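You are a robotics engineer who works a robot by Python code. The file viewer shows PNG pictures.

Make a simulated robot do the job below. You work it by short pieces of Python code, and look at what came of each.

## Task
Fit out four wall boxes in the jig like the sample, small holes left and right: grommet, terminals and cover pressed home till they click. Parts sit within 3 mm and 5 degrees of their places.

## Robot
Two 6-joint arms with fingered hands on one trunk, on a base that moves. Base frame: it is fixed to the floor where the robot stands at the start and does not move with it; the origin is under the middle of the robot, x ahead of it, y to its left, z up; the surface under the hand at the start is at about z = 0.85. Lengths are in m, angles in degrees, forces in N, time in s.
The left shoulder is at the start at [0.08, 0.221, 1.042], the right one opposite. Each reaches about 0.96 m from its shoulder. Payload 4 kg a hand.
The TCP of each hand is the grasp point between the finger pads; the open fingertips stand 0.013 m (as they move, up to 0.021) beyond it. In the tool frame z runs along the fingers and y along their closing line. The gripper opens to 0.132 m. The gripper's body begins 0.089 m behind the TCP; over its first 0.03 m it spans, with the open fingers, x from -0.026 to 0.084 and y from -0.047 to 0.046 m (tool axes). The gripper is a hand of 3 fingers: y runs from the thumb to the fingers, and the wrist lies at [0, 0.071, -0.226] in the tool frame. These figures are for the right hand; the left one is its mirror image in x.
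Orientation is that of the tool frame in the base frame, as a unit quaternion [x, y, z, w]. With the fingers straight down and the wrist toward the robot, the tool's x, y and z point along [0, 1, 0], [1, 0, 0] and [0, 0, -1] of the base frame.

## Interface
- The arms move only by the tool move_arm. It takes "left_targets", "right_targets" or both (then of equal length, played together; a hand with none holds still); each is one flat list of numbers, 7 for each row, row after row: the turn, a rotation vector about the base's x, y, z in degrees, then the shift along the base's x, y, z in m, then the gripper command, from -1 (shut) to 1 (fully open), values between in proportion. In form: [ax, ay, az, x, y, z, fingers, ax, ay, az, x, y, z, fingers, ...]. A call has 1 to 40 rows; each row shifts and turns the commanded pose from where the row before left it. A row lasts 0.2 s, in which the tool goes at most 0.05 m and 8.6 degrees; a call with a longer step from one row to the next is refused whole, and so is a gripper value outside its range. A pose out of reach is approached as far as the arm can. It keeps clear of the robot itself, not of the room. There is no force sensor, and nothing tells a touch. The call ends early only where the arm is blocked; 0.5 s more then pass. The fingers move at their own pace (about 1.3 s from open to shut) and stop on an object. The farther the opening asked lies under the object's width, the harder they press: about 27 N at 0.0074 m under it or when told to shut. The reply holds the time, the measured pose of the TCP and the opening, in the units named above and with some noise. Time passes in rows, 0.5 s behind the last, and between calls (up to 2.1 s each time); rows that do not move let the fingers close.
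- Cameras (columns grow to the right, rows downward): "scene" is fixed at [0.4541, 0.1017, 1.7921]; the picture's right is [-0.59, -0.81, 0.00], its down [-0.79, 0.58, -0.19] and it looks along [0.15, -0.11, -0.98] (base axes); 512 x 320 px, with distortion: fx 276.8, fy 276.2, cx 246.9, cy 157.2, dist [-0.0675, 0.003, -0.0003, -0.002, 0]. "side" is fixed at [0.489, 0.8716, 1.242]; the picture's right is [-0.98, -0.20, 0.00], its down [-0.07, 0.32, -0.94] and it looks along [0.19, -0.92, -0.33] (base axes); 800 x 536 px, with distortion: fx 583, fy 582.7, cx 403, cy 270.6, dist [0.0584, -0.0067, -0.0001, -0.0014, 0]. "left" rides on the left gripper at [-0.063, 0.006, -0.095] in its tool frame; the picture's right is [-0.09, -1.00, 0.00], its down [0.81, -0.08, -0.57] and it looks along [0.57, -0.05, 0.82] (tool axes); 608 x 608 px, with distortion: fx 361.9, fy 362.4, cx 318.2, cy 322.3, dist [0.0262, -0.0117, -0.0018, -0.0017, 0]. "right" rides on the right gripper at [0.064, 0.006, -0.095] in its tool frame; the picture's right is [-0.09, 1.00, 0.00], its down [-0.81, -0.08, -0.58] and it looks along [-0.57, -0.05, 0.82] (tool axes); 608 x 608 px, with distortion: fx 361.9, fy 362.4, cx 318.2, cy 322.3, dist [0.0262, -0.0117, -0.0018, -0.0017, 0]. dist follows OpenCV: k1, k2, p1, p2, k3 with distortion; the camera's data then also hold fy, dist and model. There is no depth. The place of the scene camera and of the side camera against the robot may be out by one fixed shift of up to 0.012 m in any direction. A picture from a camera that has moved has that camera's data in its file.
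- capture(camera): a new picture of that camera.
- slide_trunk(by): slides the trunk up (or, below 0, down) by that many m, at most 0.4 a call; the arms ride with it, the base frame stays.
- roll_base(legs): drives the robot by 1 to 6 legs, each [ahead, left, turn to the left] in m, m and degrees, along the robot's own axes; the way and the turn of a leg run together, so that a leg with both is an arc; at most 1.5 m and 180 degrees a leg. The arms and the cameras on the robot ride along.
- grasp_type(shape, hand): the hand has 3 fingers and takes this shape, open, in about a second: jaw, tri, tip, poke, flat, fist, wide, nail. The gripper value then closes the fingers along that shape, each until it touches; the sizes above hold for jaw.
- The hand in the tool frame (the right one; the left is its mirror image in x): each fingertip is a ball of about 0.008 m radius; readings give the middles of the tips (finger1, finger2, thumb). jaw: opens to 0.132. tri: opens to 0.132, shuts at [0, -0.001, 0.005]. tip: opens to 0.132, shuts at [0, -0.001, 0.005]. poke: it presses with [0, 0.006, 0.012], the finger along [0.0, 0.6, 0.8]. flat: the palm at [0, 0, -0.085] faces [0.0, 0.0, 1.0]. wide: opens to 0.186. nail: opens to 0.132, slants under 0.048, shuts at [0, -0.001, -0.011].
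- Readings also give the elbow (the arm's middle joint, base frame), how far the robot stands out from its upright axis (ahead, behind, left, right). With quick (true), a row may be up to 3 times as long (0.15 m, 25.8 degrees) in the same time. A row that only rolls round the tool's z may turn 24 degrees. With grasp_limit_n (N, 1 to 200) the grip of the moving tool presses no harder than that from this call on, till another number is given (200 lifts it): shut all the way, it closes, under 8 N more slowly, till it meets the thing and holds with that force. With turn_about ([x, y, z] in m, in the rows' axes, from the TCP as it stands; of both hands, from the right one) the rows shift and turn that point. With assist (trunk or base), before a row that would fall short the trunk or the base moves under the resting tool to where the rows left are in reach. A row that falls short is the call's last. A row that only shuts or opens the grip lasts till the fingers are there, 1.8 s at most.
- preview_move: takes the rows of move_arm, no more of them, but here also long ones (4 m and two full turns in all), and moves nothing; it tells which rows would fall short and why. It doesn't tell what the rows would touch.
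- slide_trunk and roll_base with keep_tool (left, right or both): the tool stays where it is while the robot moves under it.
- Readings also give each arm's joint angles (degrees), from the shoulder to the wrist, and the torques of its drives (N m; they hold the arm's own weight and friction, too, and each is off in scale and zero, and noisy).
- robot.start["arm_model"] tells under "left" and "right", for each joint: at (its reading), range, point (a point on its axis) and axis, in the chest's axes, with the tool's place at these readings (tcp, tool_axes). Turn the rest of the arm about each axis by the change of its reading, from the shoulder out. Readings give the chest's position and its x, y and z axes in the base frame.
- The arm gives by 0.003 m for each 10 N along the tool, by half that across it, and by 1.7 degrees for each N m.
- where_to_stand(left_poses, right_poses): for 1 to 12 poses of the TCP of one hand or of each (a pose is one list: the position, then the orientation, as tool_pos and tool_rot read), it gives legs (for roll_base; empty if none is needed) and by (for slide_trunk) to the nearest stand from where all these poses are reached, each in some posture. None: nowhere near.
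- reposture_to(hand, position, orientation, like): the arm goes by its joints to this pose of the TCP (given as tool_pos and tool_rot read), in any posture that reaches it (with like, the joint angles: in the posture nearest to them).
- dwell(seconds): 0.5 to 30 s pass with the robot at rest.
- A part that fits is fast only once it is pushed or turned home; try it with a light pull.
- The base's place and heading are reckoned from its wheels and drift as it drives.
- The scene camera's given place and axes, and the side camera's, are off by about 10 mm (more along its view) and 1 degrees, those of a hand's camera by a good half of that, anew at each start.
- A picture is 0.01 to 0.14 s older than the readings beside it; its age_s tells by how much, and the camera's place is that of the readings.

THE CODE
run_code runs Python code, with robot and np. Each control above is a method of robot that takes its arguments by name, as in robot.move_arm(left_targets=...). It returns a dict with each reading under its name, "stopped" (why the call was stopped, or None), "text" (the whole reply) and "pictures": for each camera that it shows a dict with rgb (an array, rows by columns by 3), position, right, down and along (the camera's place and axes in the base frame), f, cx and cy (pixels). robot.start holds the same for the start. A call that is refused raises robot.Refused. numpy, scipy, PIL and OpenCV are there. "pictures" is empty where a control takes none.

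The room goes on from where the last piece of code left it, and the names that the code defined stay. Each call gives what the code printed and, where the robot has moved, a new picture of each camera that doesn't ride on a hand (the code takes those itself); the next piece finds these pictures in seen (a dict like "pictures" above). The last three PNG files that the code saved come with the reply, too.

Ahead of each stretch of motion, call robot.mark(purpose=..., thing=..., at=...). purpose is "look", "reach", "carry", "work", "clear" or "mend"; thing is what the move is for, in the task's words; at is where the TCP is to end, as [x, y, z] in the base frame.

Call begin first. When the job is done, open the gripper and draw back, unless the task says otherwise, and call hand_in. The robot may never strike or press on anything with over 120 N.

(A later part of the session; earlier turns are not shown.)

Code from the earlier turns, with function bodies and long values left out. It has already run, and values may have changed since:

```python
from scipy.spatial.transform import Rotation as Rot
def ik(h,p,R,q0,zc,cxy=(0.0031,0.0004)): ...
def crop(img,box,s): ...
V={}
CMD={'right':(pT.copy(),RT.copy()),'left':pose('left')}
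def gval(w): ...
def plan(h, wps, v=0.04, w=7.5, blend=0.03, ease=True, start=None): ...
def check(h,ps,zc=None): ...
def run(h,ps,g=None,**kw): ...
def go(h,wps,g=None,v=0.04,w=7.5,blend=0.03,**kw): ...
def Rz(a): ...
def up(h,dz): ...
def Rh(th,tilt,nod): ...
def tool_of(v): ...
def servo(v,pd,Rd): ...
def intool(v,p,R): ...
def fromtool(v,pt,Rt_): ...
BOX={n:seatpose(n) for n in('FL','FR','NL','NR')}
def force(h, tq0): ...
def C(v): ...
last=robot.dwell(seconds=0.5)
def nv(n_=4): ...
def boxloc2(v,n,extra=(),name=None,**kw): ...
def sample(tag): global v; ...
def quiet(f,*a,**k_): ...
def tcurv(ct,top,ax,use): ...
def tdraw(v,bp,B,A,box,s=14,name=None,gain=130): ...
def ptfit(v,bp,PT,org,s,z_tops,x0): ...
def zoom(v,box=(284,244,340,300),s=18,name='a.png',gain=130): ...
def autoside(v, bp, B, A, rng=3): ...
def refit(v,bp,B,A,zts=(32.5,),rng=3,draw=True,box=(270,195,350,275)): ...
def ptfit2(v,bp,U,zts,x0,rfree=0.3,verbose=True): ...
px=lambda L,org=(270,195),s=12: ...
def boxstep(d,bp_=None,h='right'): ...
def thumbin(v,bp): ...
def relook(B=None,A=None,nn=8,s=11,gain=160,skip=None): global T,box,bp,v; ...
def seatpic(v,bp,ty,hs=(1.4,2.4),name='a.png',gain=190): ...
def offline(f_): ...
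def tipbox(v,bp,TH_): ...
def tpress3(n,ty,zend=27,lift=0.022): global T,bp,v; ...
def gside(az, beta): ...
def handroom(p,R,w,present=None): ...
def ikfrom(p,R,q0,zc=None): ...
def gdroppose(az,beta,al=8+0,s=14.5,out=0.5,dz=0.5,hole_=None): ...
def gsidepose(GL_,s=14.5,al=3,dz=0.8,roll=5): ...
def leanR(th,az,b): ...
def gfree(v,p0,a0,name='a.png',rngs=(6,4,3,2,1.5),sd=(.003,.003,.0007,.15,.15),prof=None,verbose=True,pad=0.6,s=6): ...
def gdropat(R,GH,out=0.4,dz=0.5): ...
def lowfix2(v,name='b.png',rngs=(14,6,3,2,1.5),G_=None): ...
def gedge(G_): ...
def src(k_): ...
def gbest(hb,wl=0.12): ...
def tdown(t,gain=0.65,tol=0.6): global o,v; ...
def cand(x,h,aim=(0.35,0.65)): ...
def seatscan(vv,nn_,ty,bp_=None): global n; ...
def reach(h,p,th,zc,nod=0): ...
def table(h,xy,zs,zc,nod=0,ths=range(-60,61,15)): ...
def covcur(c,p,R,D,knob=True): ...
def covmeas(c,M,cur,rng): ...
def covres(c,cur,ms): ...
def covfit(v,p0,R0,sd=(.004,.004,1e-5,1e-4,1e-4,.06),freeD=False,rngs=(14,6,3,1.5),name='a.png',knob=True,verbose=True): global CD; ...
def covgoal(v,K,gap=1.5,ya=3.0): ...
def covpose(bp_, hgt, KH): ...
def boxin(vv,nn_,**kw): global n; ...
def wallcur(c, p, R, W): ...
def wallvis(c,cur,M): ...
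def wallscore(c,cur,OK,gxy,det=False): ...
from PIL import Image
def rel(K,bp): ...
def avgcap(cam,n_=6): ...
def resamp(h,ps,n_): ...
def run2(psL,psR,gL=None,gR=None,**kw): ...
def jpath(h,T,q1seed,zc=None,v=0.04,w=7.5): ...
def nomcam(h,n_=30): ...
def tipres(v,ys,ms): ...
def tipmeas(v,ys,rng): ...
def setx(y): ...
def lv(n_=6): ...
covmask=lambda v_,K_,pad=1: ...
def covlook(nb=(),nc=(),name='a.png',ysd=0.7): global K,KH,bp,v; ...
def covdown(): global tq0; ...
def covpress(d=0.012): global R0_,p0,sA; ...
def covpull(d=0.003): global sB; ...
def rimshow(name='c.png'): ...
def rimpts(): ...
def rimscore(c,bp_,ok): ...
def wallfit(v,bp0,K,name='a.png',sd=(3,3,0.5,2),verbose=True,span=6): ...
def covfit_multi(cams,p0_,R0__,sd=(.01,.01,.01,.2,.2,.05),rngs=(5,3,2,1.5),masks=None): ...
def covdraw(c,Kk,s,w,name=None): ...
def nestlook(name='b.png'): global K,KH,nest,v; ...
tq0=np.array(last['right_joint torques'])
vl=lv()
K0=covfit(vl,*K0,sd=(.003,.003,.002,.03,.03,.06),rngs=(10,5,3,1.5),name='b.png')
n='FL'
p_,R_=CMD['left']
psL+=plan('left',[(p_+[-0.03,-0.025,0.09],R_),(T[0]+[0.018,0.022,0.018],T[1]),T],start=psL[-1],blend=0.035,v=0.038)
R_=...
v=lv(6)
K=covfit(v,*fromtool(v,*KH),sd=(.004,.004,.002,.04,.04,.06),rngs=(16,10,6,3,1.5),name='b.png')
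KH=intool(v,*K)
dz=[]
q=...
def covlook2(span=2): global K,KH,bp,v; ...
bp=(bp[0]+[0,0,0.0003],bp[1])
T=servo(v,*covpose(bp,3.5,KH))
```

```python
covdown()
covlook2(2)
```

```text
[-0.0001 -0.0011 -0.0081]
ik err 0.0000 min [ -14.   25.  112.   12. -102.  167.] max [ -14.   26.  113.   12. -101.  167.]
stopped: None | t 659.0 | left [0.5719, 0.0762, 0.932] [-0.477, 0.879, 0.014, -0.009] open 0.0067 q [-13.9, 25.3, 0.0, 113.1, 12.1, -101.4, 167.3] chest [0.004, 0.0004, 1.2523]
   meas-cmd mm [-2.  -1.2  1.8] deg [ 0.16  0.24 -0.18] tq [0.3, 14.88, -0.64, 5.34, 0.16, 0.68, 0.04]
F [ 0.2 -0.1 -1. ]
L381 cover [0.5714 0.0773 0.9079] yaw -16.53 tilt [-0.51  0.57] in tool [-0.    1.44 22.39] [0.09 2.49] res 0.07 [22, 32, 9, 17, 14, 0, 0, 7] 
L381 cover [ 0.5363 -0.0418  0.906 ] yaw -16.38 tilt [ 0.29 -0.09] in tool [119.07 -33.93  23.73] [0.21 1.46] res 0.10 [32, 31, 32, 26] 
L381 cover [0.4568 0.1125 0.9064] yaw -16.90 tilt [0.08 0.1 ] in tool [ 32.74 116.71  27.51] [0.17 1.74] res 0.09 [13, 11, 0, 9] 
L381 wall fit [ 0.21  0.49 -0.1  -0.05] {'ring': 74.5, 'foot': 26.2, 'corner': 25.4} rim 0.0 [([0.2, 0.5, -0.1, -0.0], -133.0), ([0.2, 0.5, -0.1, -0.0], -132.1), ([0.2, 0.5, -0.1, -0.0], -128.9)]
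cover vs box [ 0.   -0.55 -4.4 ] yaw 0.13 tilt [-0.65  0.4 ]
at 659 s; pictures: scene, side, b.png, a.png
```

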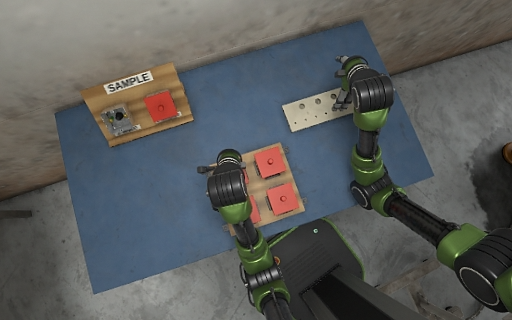

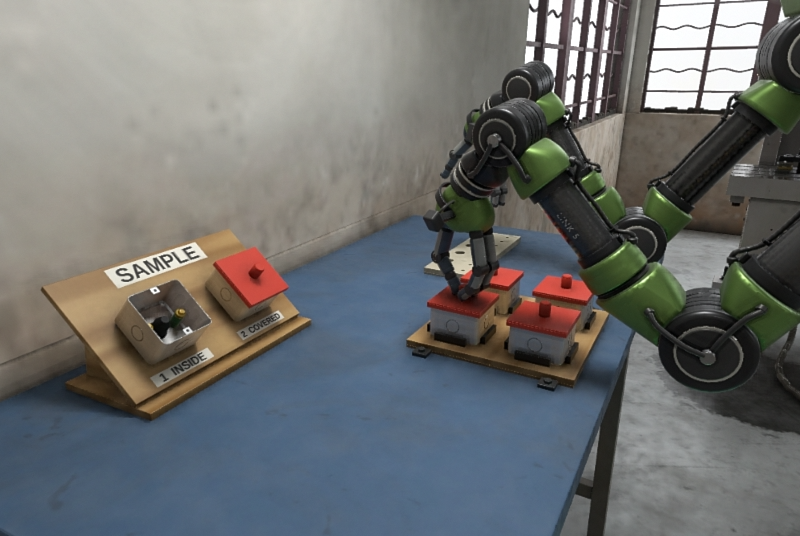

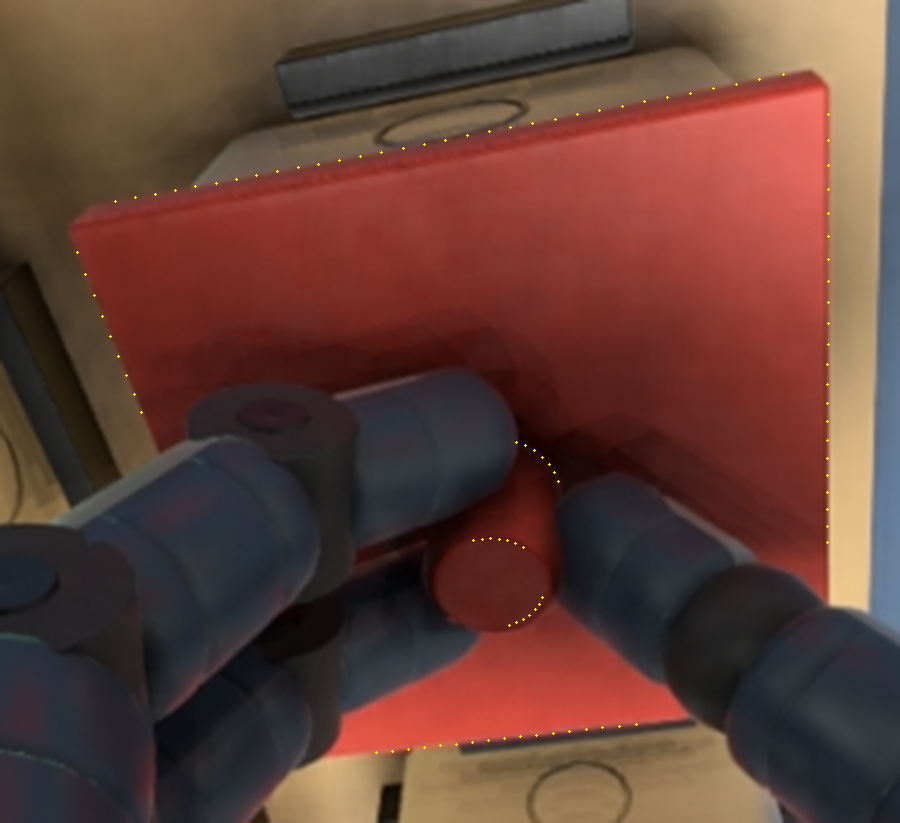

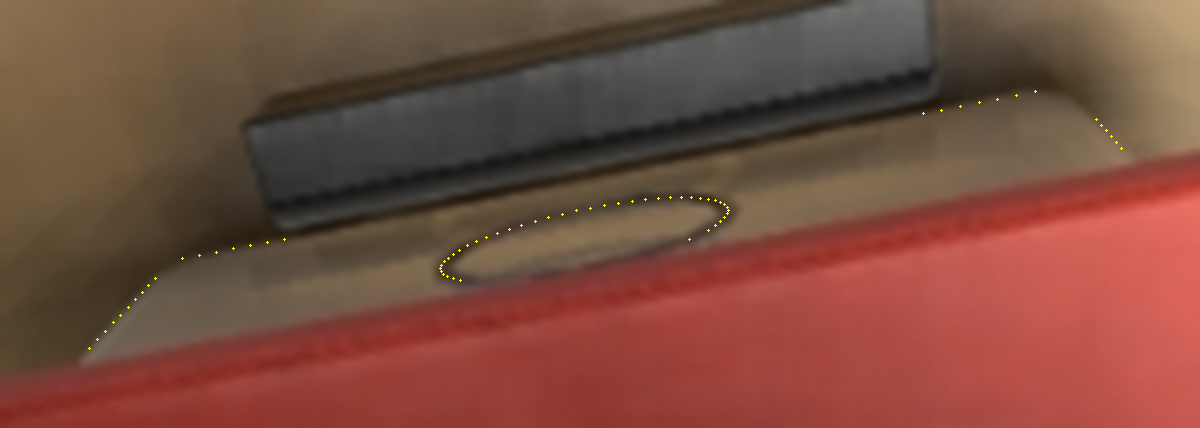

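```python
CMD_keep=CMD['left']
p0,R0_=CMD['left'];p0=p0+[0.0001,0.0004,-0.0006]
robot.mark(purpose='work',thing='cover',at=(p0+[0,0,-0.002]).tolist())
go('left',[(p0+[0,0,-0.013],R0_)],v=0.004);print('F',force('left',tq0).round(1));sA=avgcap('side')
covlook2(2)
covpull(0.003)
v=lv(6);K=covfit(v,*fromtool(v,*KH),sd=(.002,.002,.002,.03,.03,.03),rngs=(8,5,3,1.5),name='b.png');KH=intool(v,*K)
```

```text
ik err 0.0000 min [ -14.   24.  112.   12. -100.  167.] max [-14.  25. 112.  12. -99. 167.]
stopped: None | t 660.2 | left [0.5729, 0.0764, 0.9285] [-0.477, 0.879, 0.01, -0.005] open 0.0079 q [-13.7, 24.8, 0.0, 112.8, 12.1, -100.2, 167.0] chest [0.0011, -0.0016, 1.2525]
   meas-cmd mm [-1.1 -1.4 11.9] deg [-0.03 -0.38 -0.18] tq [0.38, 4.29, -0.62, -3.5, -0.26, -0.49, 0.02]
F [-5.2  1.2 24.3]
L382 cover [0.5715 0.0784 0.9069] yaw -16.59 tilt [0.08 0.14] in tool [ 0.02  1.29 21.57] [-0.04  1.26] res 0.09 [23, 32, 9, 17, 12, 0, 0, 5] 
L382 cover [ 0.5359 -0.0406  0.9075] yaw -16.55 tilt [ 0.27 -0.1 ] in tool [119.17 -33.85  20.42] [0.06 0.97] res 0.10 [32, 32, 32, 26] 
L382 cover [0.4564 0.1138 0.9075] yaw -17.08 tilt [0.18 0.14] in tool [ 33.18 117.    23.6 ] [-0.09  1.18] res 0.09 [15, 10, 0, 10] 
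L382 wall fit [-0.27  1.27 -0.02  0.02] {'ring': 60.8, 'foot': 26.9, 'corner': 24.0} rim 0.0 [([-0.3, 1.3, -0.0, 0.0], -120.5), ([-0.3, 1.3, -0.0, 0.0], -113.4), ([-0.3, 1.3, -0.0, 0.0], -112.7)]
cover vs box [ 0.22 -0.26 -6.7 ] yaw 0.00 tilt [0.04 0.16]
ik err 0.0000 min [ -14.   24.  112.   12. -101.  167.] max [-14.  25. 112.  12. -99. 167.]
stopped: None | t 661.2 | left [0.5727, 0.0791, 0.932] [-0.478, 0.878, 0.013, -0.009] open 0.0071 q [-13.7, 25.3, 0.0, 113.3, 12.2, -101.6, 167.3] chest [0.004, 0.0004, 1.2517]
   meas-cmd mm [-1.3  1.3 -0.6] deg [ 0.06  0.18 -0.02] tq [0.63, 16.57, -0.01, 5.98, 0.1, 0.61, 0.04]
F [-0.  -0.7 -3.8]
L383 cover [0.5714 0.0785 0.909 ] yaw -16.73 tilt [-0.68  0.72] in tool [ 0.02  0.91 22.36] [-0.02  2.76] res 0.12 [23, 32, 8, 17, 12, 0, 0, 5]
at 661 s; pictures: scene, side, a.png, c.png, b.png
```

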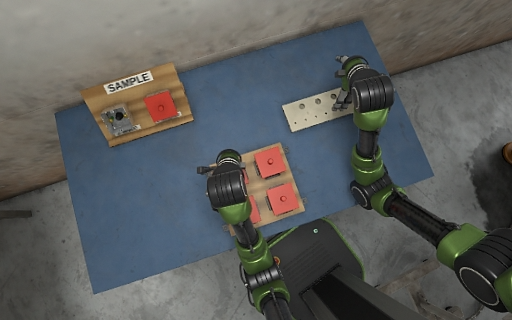

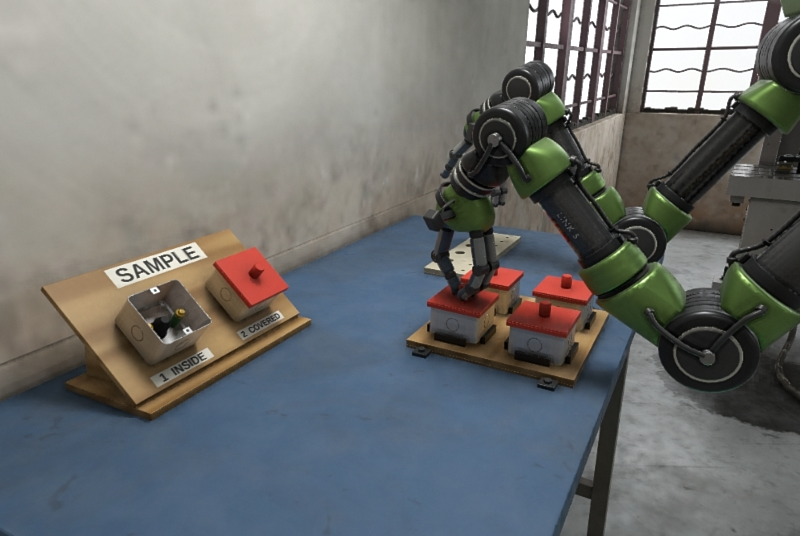

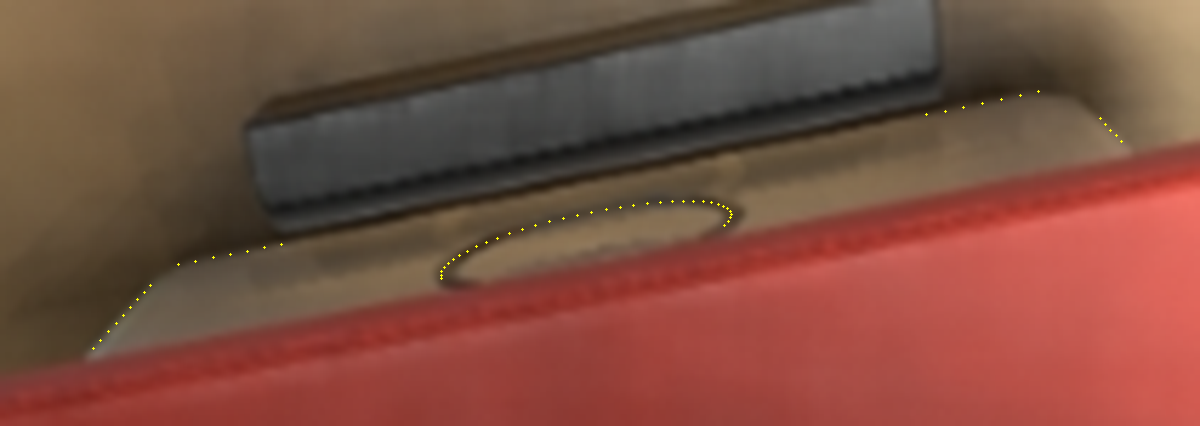

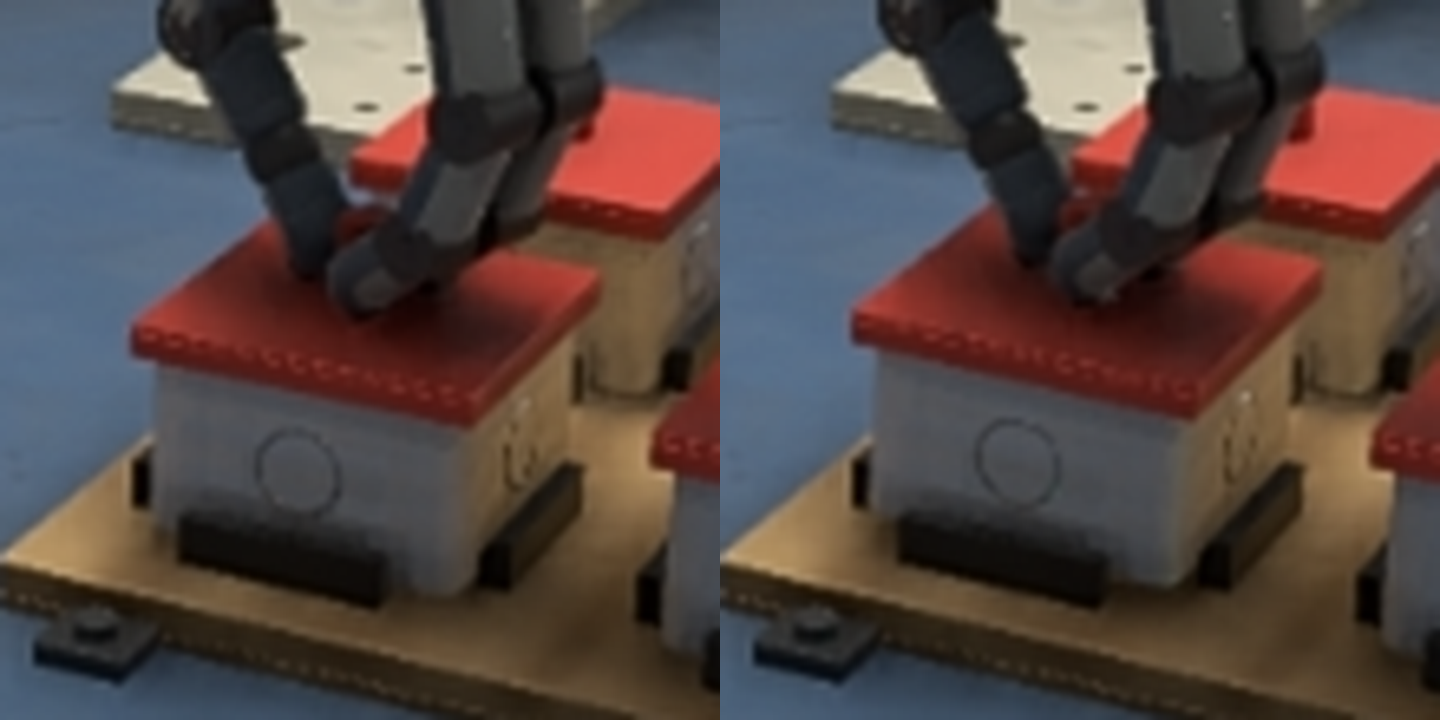

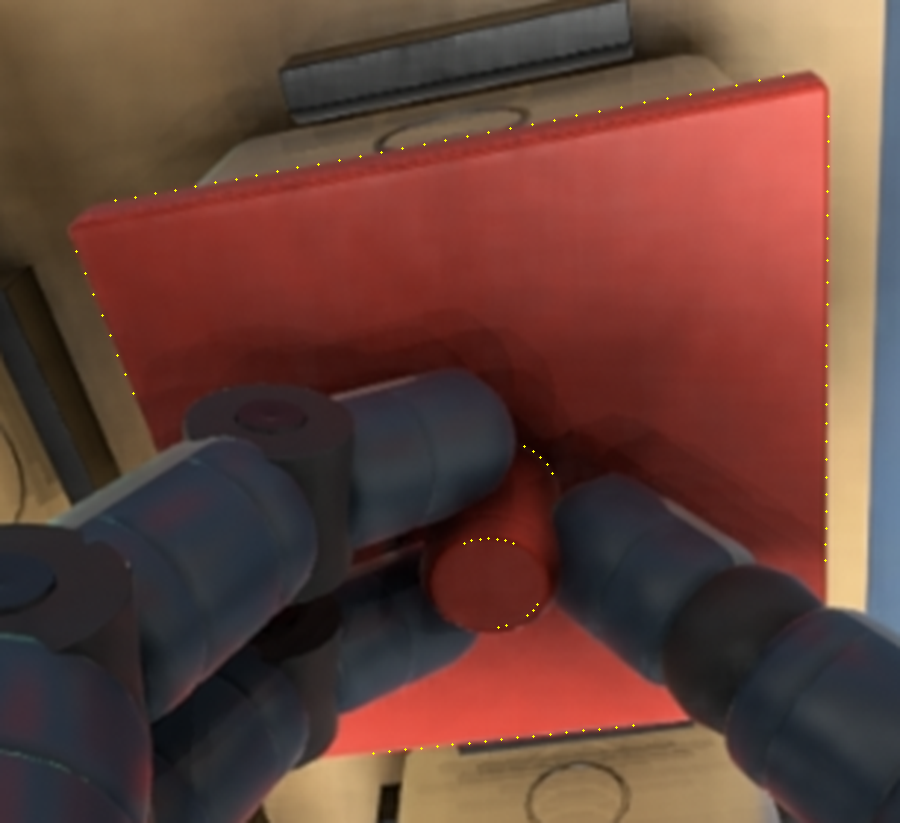

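```python
pS=(p0+[0,0,-0.0018],R0_)
robot.mark(purpose='clear',thing='cover',at=pS[0].tolist())
run('left',[pS,pS,pS,pS],[-1,-1,-1,gval(0.040)])
covlook2(2)
restL=(np.array([0.60,0.36,1.02]),Rh(-28,0,10))
psL=[up('left',0.010),up('left',0.026),up('left',0.042),up('left',0.054),up('left',0.062)]
psL+=plan('left',[restL],start=psL[-1]);print(len(psL),check('left',psL))
```

```text
stopped: None | t 663.4 | left [0.5732, 0.0784, 0.9286] [-0.478, 0.878, 0.012, -0.009] open 0.0499 q [-13.7, 25.0, 0.0, 113.1, 12.2, -100.9, 167.2] chest [0.004, 0.0002, 1.2518]
   meas-cmd mm [-0.8  0.6  0.8] deg [-0.04  0.13 -0.02] tq [0.75, 13.55, -0.33, 4.59, -0.02, -0.15, 0.16]
L384 cover [0.5718 0.079  0.9066] yaw -16.56 tilt [-0.2   0.07] in tool [-0.14  2.79 21.94] [0.24 1.79] res 0.10 [16, 32, 8, 32, 23, 9, 0, 0] 
L384 cover [ 0.5364 -0.0412  0.9066] yaw -16.42 tilt [ 0.27 -0.16] in tool [119.91 -32.82  21.28] [0.18 1.27] res 0.11 [32, 32, 32, 26] 
L384 cover [0.4559 0.1131 0.9057] yaw -16.72 tilt [0.02 0.03] in tool [ 34.14 118.51  26.1 ] [0.16 1.58] res 0.03 [7, 10, 0, 0] 
L384 wall fit [ 0.04  1.8   0.01 -0.04] {'ring': 52.9, 'foot': 25.4, 'corner': 21.4} rim 0.0 [([0.1, 1.8, 0.0, -0.0], -102.9), ([0.0, 1.8, 0.0, -0.0], -100.9), ([0.0, 1.8, 0.0, -0.0], -98.2)]
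cover vs box [ 0.06 -0.19 -5.75] yaw 0.09 tilt [-0.21  0.01]
ik err 0.0000 min [ -14.   26.  112.   12. -109.  153.] max [  24.   35.  118.   39. -102.  169.]
14 6.276023392564025e-09
at 664 s; pictures: scene, side, b.png, a.png
```

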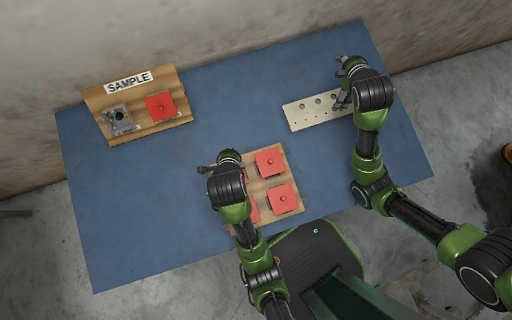

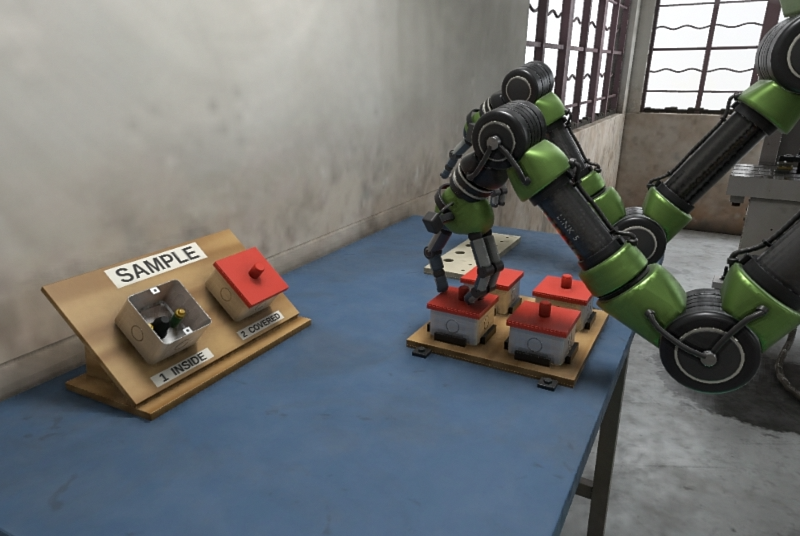

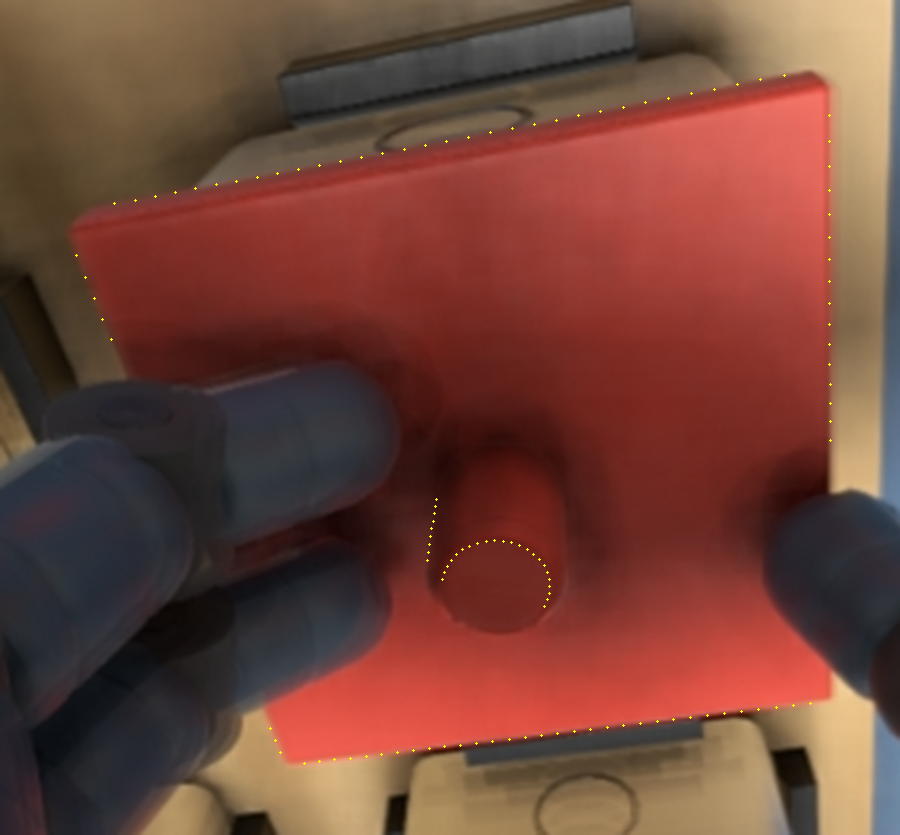

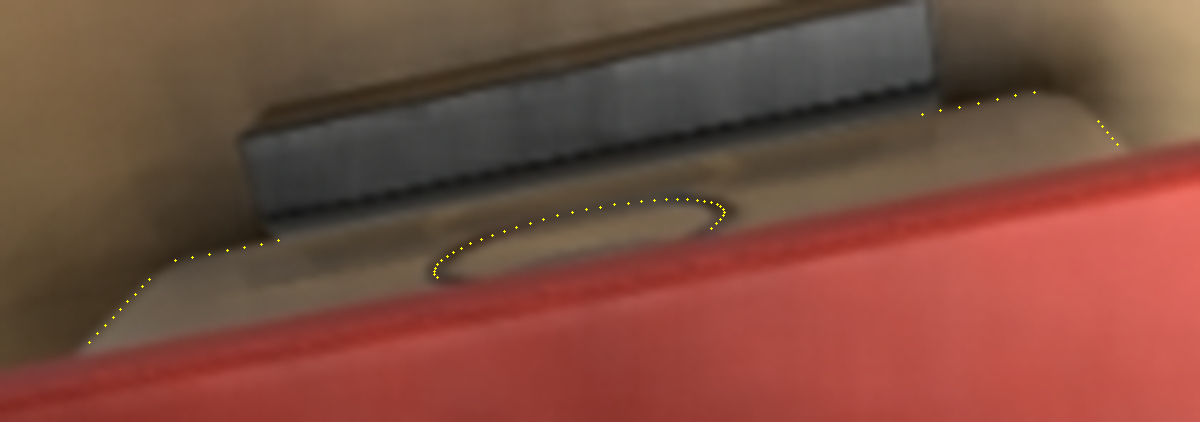

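```python
robot.mark(purpose='clear',thing='cover',at=restL[0].tolist())
run('left',psL,[gval(0.040)]*5+[1.0]*(len(psL)-5))
cS=dict(C('S'));cS['rgb']=avgcap('scene',10);cD=dict(C('D'));cD['rgb']=avgcap('side',10)
crop(cD['rgb'],np.array([400,230,620,400]),5).save('a.png');crop(cS['rgb'],np.array([195,130,320,245]),8).save('b.png')
for q in BOX:
    print(q,end=' ');Kq=covfit_multi([cS],BOX[q][0]+[0,0,0.0429],BOX[q][1],sd=(.003,.003,.0001,.001,.001,.05),rngs=(3,2,1.5))
v=lv(4);vr=nv(4)
im=Image.new('RGB',(1216,608));im.paste(Image.fromarray(V[v]['rgb'].astype(np.uint8)),(0,0));im.paste(Image.fromarray(V[vr]['rgb'].astype(np.uint8)),(608,0));im.save('c.png')
print(last['left_opening'],last['right_opening'])
```

```text
stopped: None | t 667.1 | left [0.5991, 0.3609, 1.0192] [-0.511, 0.856, -0.073, 0.045] open 0.131 q [24.3, 34.4, 0.0, 112.5, 39.2, -106.5, 153.0] chest [0.0042, -0.0004, 1.2522]
   meas-cmd mm [-0.9  0.9 -0.8] deg [ 0.2   0.08 -0.32] tq [1.15, 16.83, -0.33, 4.48, 0.11, 0.74, -0.02]
FL cover [0.571  0.0775 0.9052] yaw -16.69 tilt [ 0. -0.] res 0.21 [[32, 32, 32, 32]]
FR cover [ 0.5344 -0.0413  0.9052] yaw -16.56 tilt [-0.  0.] res 0.04 [[32, 32, 32, 32]]
NL cover [0.4554 0.1129 0.9052] yaw -17.08 tilt [0. 0.] res 0.05 [[32, 32, 32, 32]]
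NR cover [ 0.4199 -0.0055  0.9052] yaw -17.43 tilt [ 0. -0.] res 0.07 [[32, 32, 32, 32]]
0.131 0.1317
at 667 s; pictures: scene, side, a.png, b.png, c.png
```

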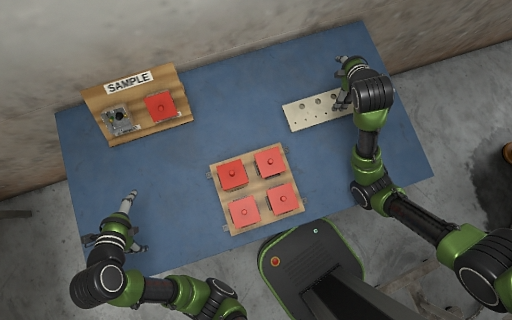

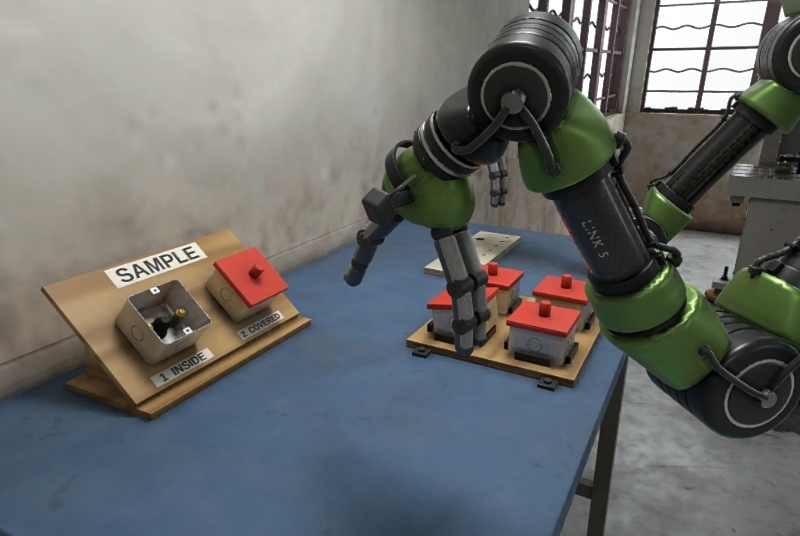

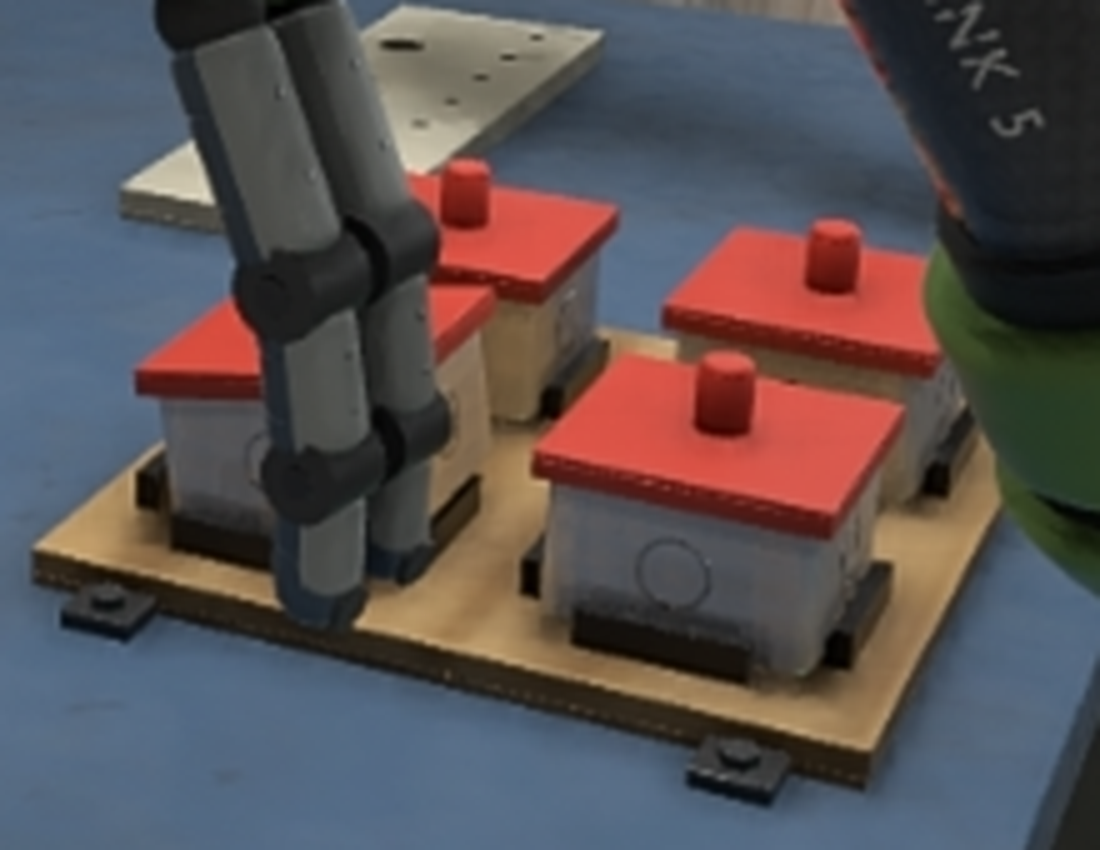

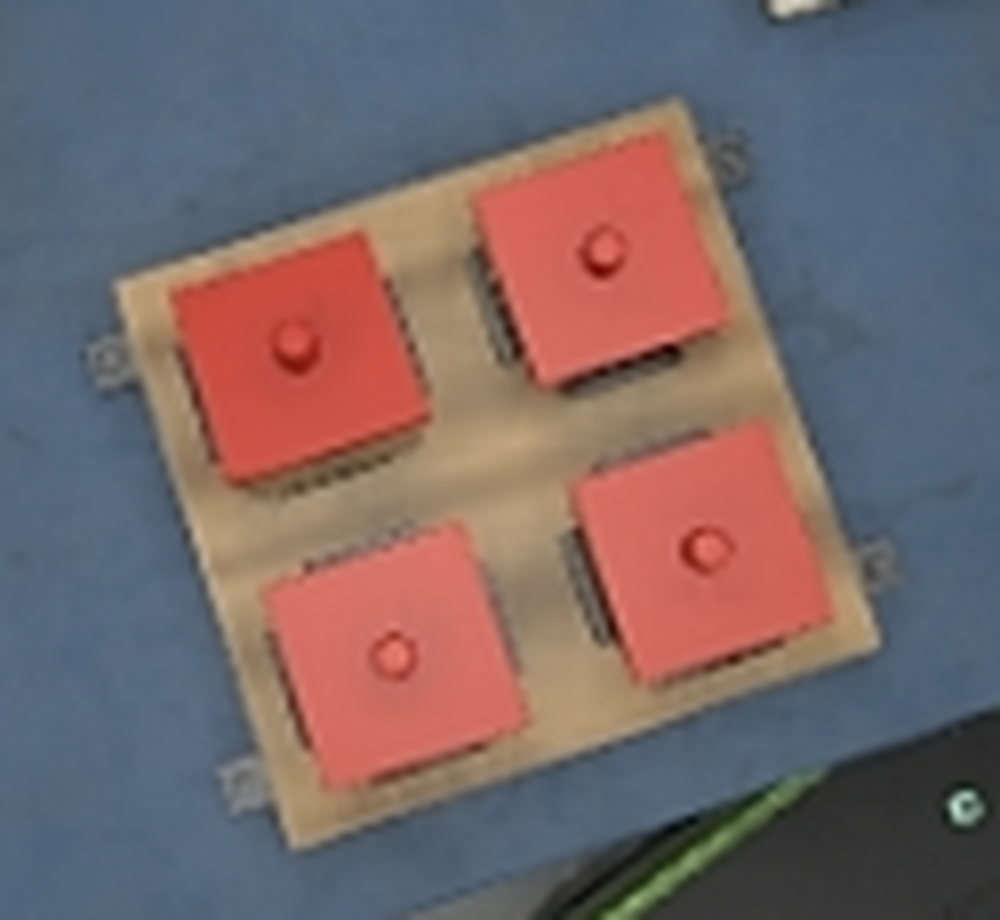

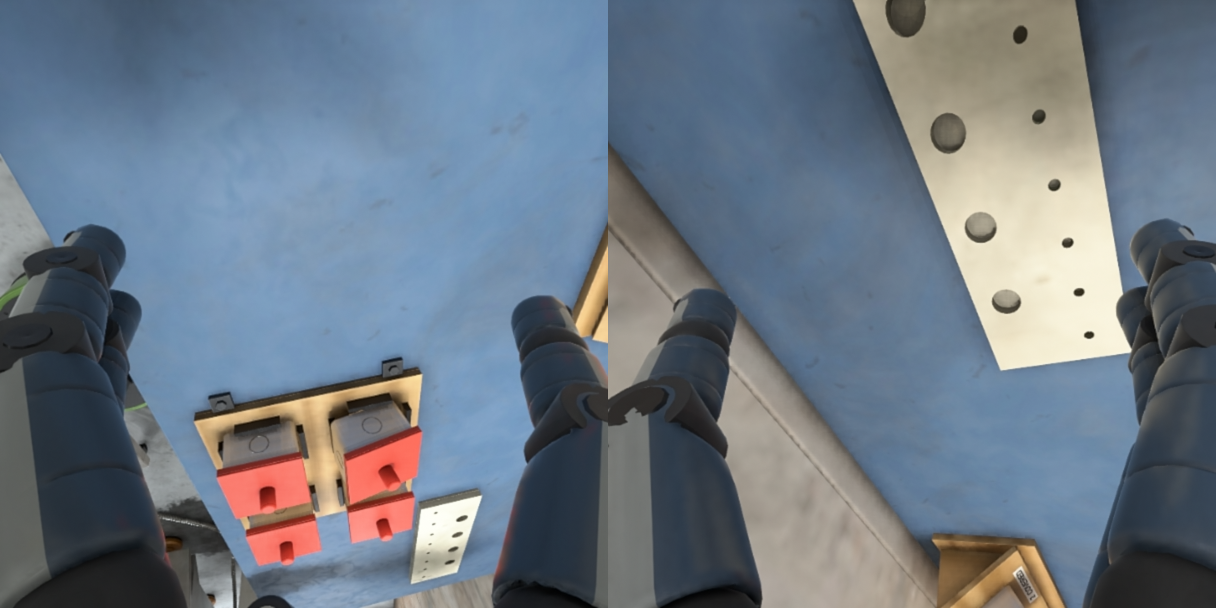

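```python
best=None
for tx in (-8,0,8):
    for ty in (-8,0,8):
        try:
            R_=Rot.from_rotvec(np.radians([tx,ty,0])).as_matrix()@BOX['FL'][1]
            Kq=covfit(v,BOX['FL'][0]+[0,0,0.049],R_,sd=(.01,.01,.01,.2,.2,.1),rngs=(12,8,5,3,1.5),name=None)
        except Exception as e: print(e)
crop(C(v)['rgb'],np.array([300,370,450,520]),6).save('a.png')
```

```text
L385 cover [0.5716 0.0736 0.9109] yaw -16.91 tilt [ 9.73 -2.48] in tool [264.93 -89.82 124.46] [ -2.41 -19.25] res 0.11 [32, 32, 32, 26, 35, 10, 10, 0] 
L385 cover [0.5716 0.0736 0.9109] yaw -16.91 tilt [ 9.73 -2.48] in tool [264.93 -89.82 124.46] [ -2.41 -19.25] res 0.11 [32, 32, 32, 26, 35, 10, 10, 0] 
L385 cover [0.5716 0.0736 0.9109] yaw -16.91 tilt [ 9.73 -2.49] in tool [264.93 -89.82 124.46] [ -2.41 -19.25] res 0.11 [32, 32, 32, 26, 35, 10, 10, 0] 
L385 cover [0.5716 0.0736 0.9109] yaw -16.91 tilt [ 9.73 -2.49] in tool [264.93 -89.81 124.46] [ -2.41 -19.25] res 0.11 [32, 32, 32, 26, 35, 10, 10, 0] 
L385 cover [0.5716 0.0736 0.9109] yaw -16.91 tilt [ 9.73 -2.49] in tool [264.93 -89.81 124.46] [ -2.41 -19.25] res 0.11 [32, 32, 32, 26, 35, 10, 10, 0] 
L385 cover [0.5716 0.0736 0.9109] yaw -16.91 tilt [ 9.73 -2.49] in tool [264.93 -89.81 124.46] [ -2.41 -19.25] res 0.11 [32, 32, 32, 26, 35, 10, 10, 0] 
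L385 cover [0.5716 0.0736 0.9109] yaw -16.91 tilt [ 9.73 -2.49] in tool [264.93 -89.81 124.46] [ -2.41 -19.25] res 0.11 [32, 32, 32, 26, 35, 10, 10, 0] 
L385 cover [0.5716 0.0736 0.9109] yaw -16.91 tilt [ 9.73 -2.49] in tool [264.93 -89.81 124.46] [ -2.41 -19.25] res 0.11 [32, 32, 32, 26, 35, 10, 10, 0] 
L385 cover [0.5716 0.0736 0.9109] yaw -16.91 tilt [ 9.73 -2.49] in tool [264.93 -89.81 124.46] [ -2.41 -19.25] res 0.11 [32, 32, 32, 26, 35, 10, 10, 0]
at 667 s; pictures: a.png
```

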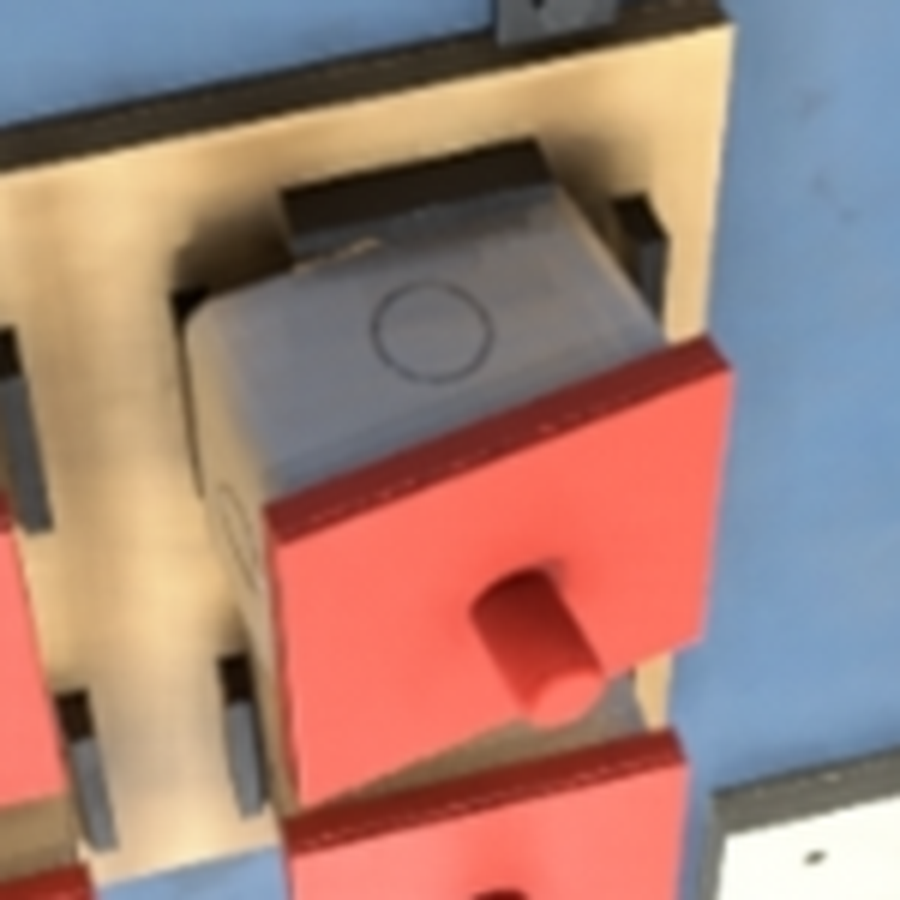

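```python
KF=Kq;ax=KF[1][:,2]
KNL=covfit(v,BOX['NL'][0]+[0,0,0.0429],BOX['NL'][1],sd=(.005,.005,.005,.01,.01,.02),rngs=(8,5,3,1.5),name=None)
KFR=covfit(v,BOX['FR'][0]+[0,0,0.0429],BOX['FR'][1],sd=(.005,.005,.005,.01,.01,.02),rngs=(8,5,3,1.5),name=None)
off=np.array([0.4562,0.1124,0.9058])-KNL[0];print(off);KF=(KF[0]+off,KF[1])
for zc in (1.252,1.30,1.33):
    for th in (-33,-38):
        Rg=Rot.from_rotvec(np.cross([0,0,1],ax)).as_matrix()@Rh(th,0,0)
        for h_ in (0.024,0.085):
            q,e,_=ik('left',KF[0]+ax*h_,Rg,np.array([-14,25,0,113,12,-101,167.]),zc);print(zc,th,h_,q.round(),'%.4f'%e)
```

```text
L385 cover [0.4574 0.1118 0.9076] yaw -16.91 tilt [0.26 0.01] in tool [285.3   27.65 107.35] [ -0.13 -10.01] res 0.09 [32, 32, 32, 29, 40, 10, 10, 0] 
L385 cover [ 0.5367 -0.0428  0.9074] yaw -16.23 tilt [ 0.2  -0.02] in tool [ 384.   -113.2   131.98] [-0.08 -9.98] res 0.09 [32, 28, 32, 28, 28, 10, 10, 0] 
[-0.0012  0.0006 -0.0018]
1.252 -33 0.024 [ -14.   30.    0.  105.   13. -107.  169.] 0.0000
1.252 -33 0.085 [ -14.   38.    0.  104.   13. -113.  171.] 0.0000
1.252 -38 0.024 [ -13.   31.    0.  105.   16. -107.  166.] 0.0000
1.252 -38 0.085 [ -13.   38.    0.  104.   17. -114.  168.] 0.0000
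1.3 -33 0.024 [ -14.   26.    0.  103.   12. -100.  168.] 0.0000
1.3 -33 0.085 [ -14.   33.    0.  103.   13. -107.  169.] 0.0000
1.3 -38 0.024 [ -13.   26.    0.  102.   16. -101.  164.] 0.0000
1.3 -38 0.085 [ -13.   33.    0.  103.   16. -108.  166.] 0.0000
1.33 -33 0.024 [-14.  24.   0. 101.  12. -96. 167.] 0.0000
1.33 -33 0.085 [ -14.   30.    0.  102.   12. -104.  168.] 0.0000
1.33 -38 0.024 [-13.  24.   0. 100.  16. -97. 163.] 0.0000
1.33 -38 0.085 [ -13.   30.    0.  102.   16. -104.  165.] 0.0000
at 667 s; pictures: none, as the robot has not moved
```

```python
Rg=Rot.from_rotvec(np.cross([0,0,1],ax)*0.85).as_matrix()@Rh(-37,0,0)
hL=(KF[0]+ax*0.064+[0.002,0.0,0.001],Rg)
psL=plan('left',[(hL[0]+[0.003,0.06,0.016],Rot.from_rotvec(np.cross([0,0,1],ax)*0.5).as_matrix()@Rh(-36,0,0)),hL],blend=0.025)
assert check('left',psL)<1e-3
for a,_ in psL: print(a.round(3),end=' ')
robot.mark(purpose='mend',thing='wall box',at=hL[0].tolist())
run('left',psL,gval(0.040))
vl=lv(6);KF=covfit(vl,*KF,sd=(.006,.006,.006,.06,.06,.06),rngs=(20,10,5,3,2,1.5),name='b.png')
```

```text
ik err 0.0000 min [ -14.   33.  105.   16. -112.  154.] max [  21.   35.  115.   37. -107.  167.]
[0.599 0.338 1.017] [0.597 0.302 1.012] [0.594 0.266 1.007] [0.592 0.229 1.002] [0.59  0.193 0.997] [0.588 0.157 0.992] [0.586 0.121 0.986] [0.584 0.086 0.977] [0.583 0.071 0.973] stopped: None | t 669.5 | left [0.583, 0.0717, 0.975] [-0.444, 0.893, 0.049, -0.058] open 0.0393 q [-13.4, 34.9, 0.0, 106.2, 16.0, -111.2, 167.3] chest [0.0048, -0.0, 1.2535]
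   meas-cmd mm [-0.3  0.2  2. ] deg [-0.06  0.19 -0.12] tq [0.57, 17.17, -0.58, 4.85, 0.11, 0.35, 0.05]
L387 cover [0.5705 0.0785 0.9112] yaw -16.90 tilt [ 9.7  -2.85] in tool [-1.95  5.06 63.16] [-0.11 -1.61] res 0.12 [30, 32, 11, 25, 40, 10, 5, 0]
at 670 s; pictures: scene, side, b.png
```

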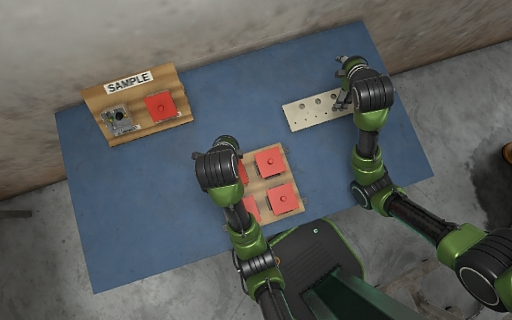

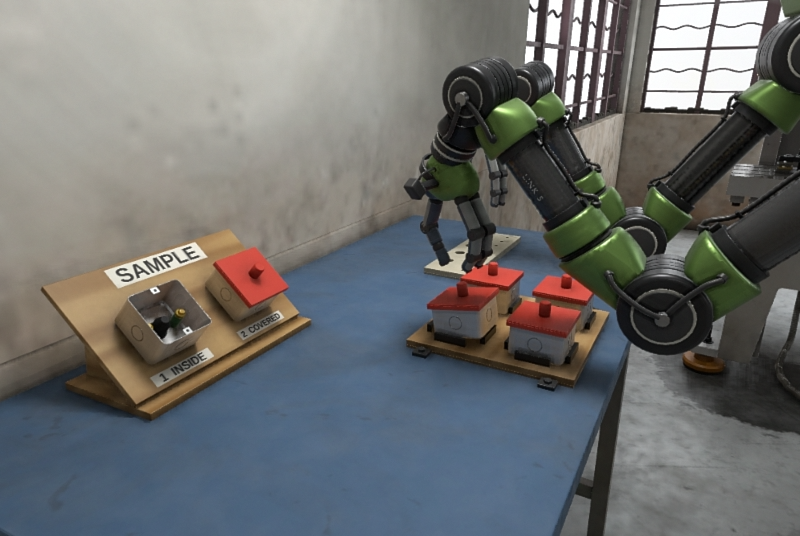

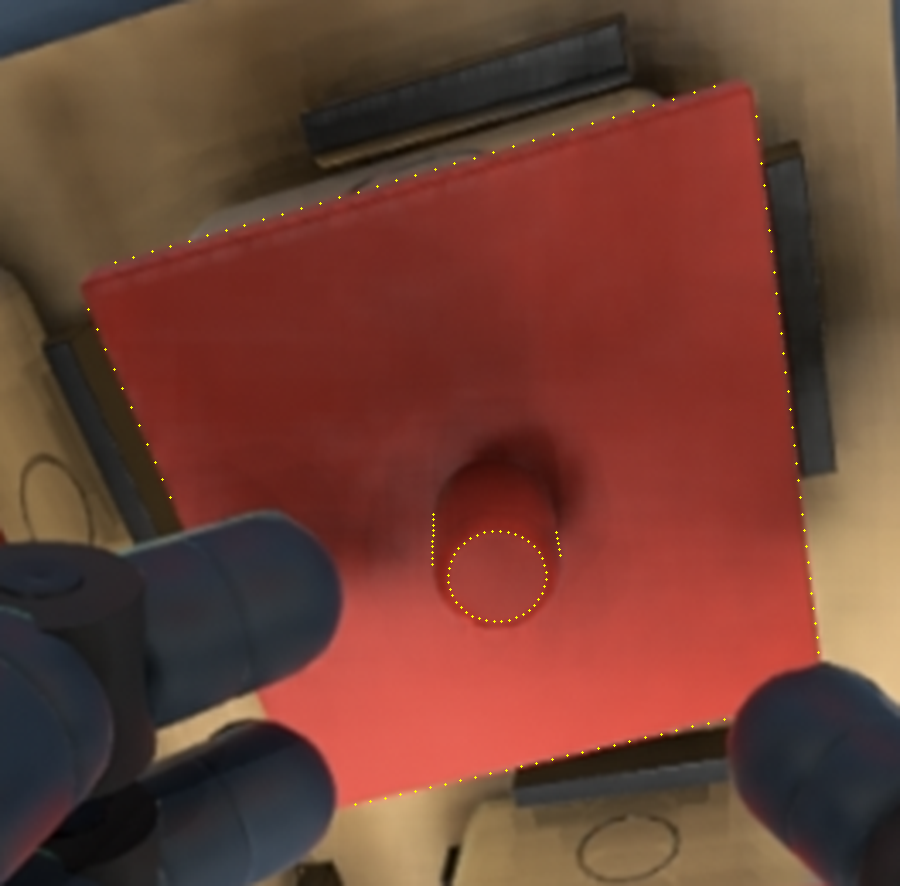

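```python
tp,tR=tool_of(vl);ax=KF[1][:,2]
Rd=Rot.from_rotvec(np.cross(-tR[:,2],ax)).as_matrix()@tR
TL=servo(vl,KF[0]-Rd@np.array([0,0.003,0.0248]),Rd);print(TL[0]-CMD['left'][0])
psL=plan('left',[(TL[0]+ax*0.022,TL[1]),TL],v=0.014,blend=0.004)
assert check('left',psL)<1e-3
robot.mark(purpose='mend',thing='wall box',at=TL[0].tolist())
run('left',psL,gval(0.036))
vl=lv(6);KF=covfit(vl,*KF,sd=(.003,.003,.003,.01,.01,.03),rngs=(8,5,3,1.5),name='a.png')
```

```text
[-0.0055  0.0037 -0.038 ]
ik err 0.0000 min [ -14.   31.  104.   15. -110.  166.] max [ -14.   34.  105.   16. -107.  167.]
stopped: None | t 670.8 | left [0.5769, 0.075, 0.9358] [-0.443, 0.892, 0.06, -0.065] open 0.036 q [-13.4, 31.0, 0.0, 105.3, 15.3, -108.1, 166.0] chest [0.0048, -0.0, 1.2535]
   meas-cmd mm [-0.9 -0.2  0.7] deg [-0.17  0.12 -0.12] tq [0.52, 16.27, -0.66, 5.66, 0.05, 0.45, 0.07]
L388 cover [0.5715 0.0785 0.9113] yaw -16.79 tilt [ 9.56 -3.03] in tool [-0.87  2.49 24.  ] [0.24 0.03] res 0.12 [20, 32, 10, 27, 40, 10, 6, 0]
at 671 s; pictures: scene, side, a.png
```

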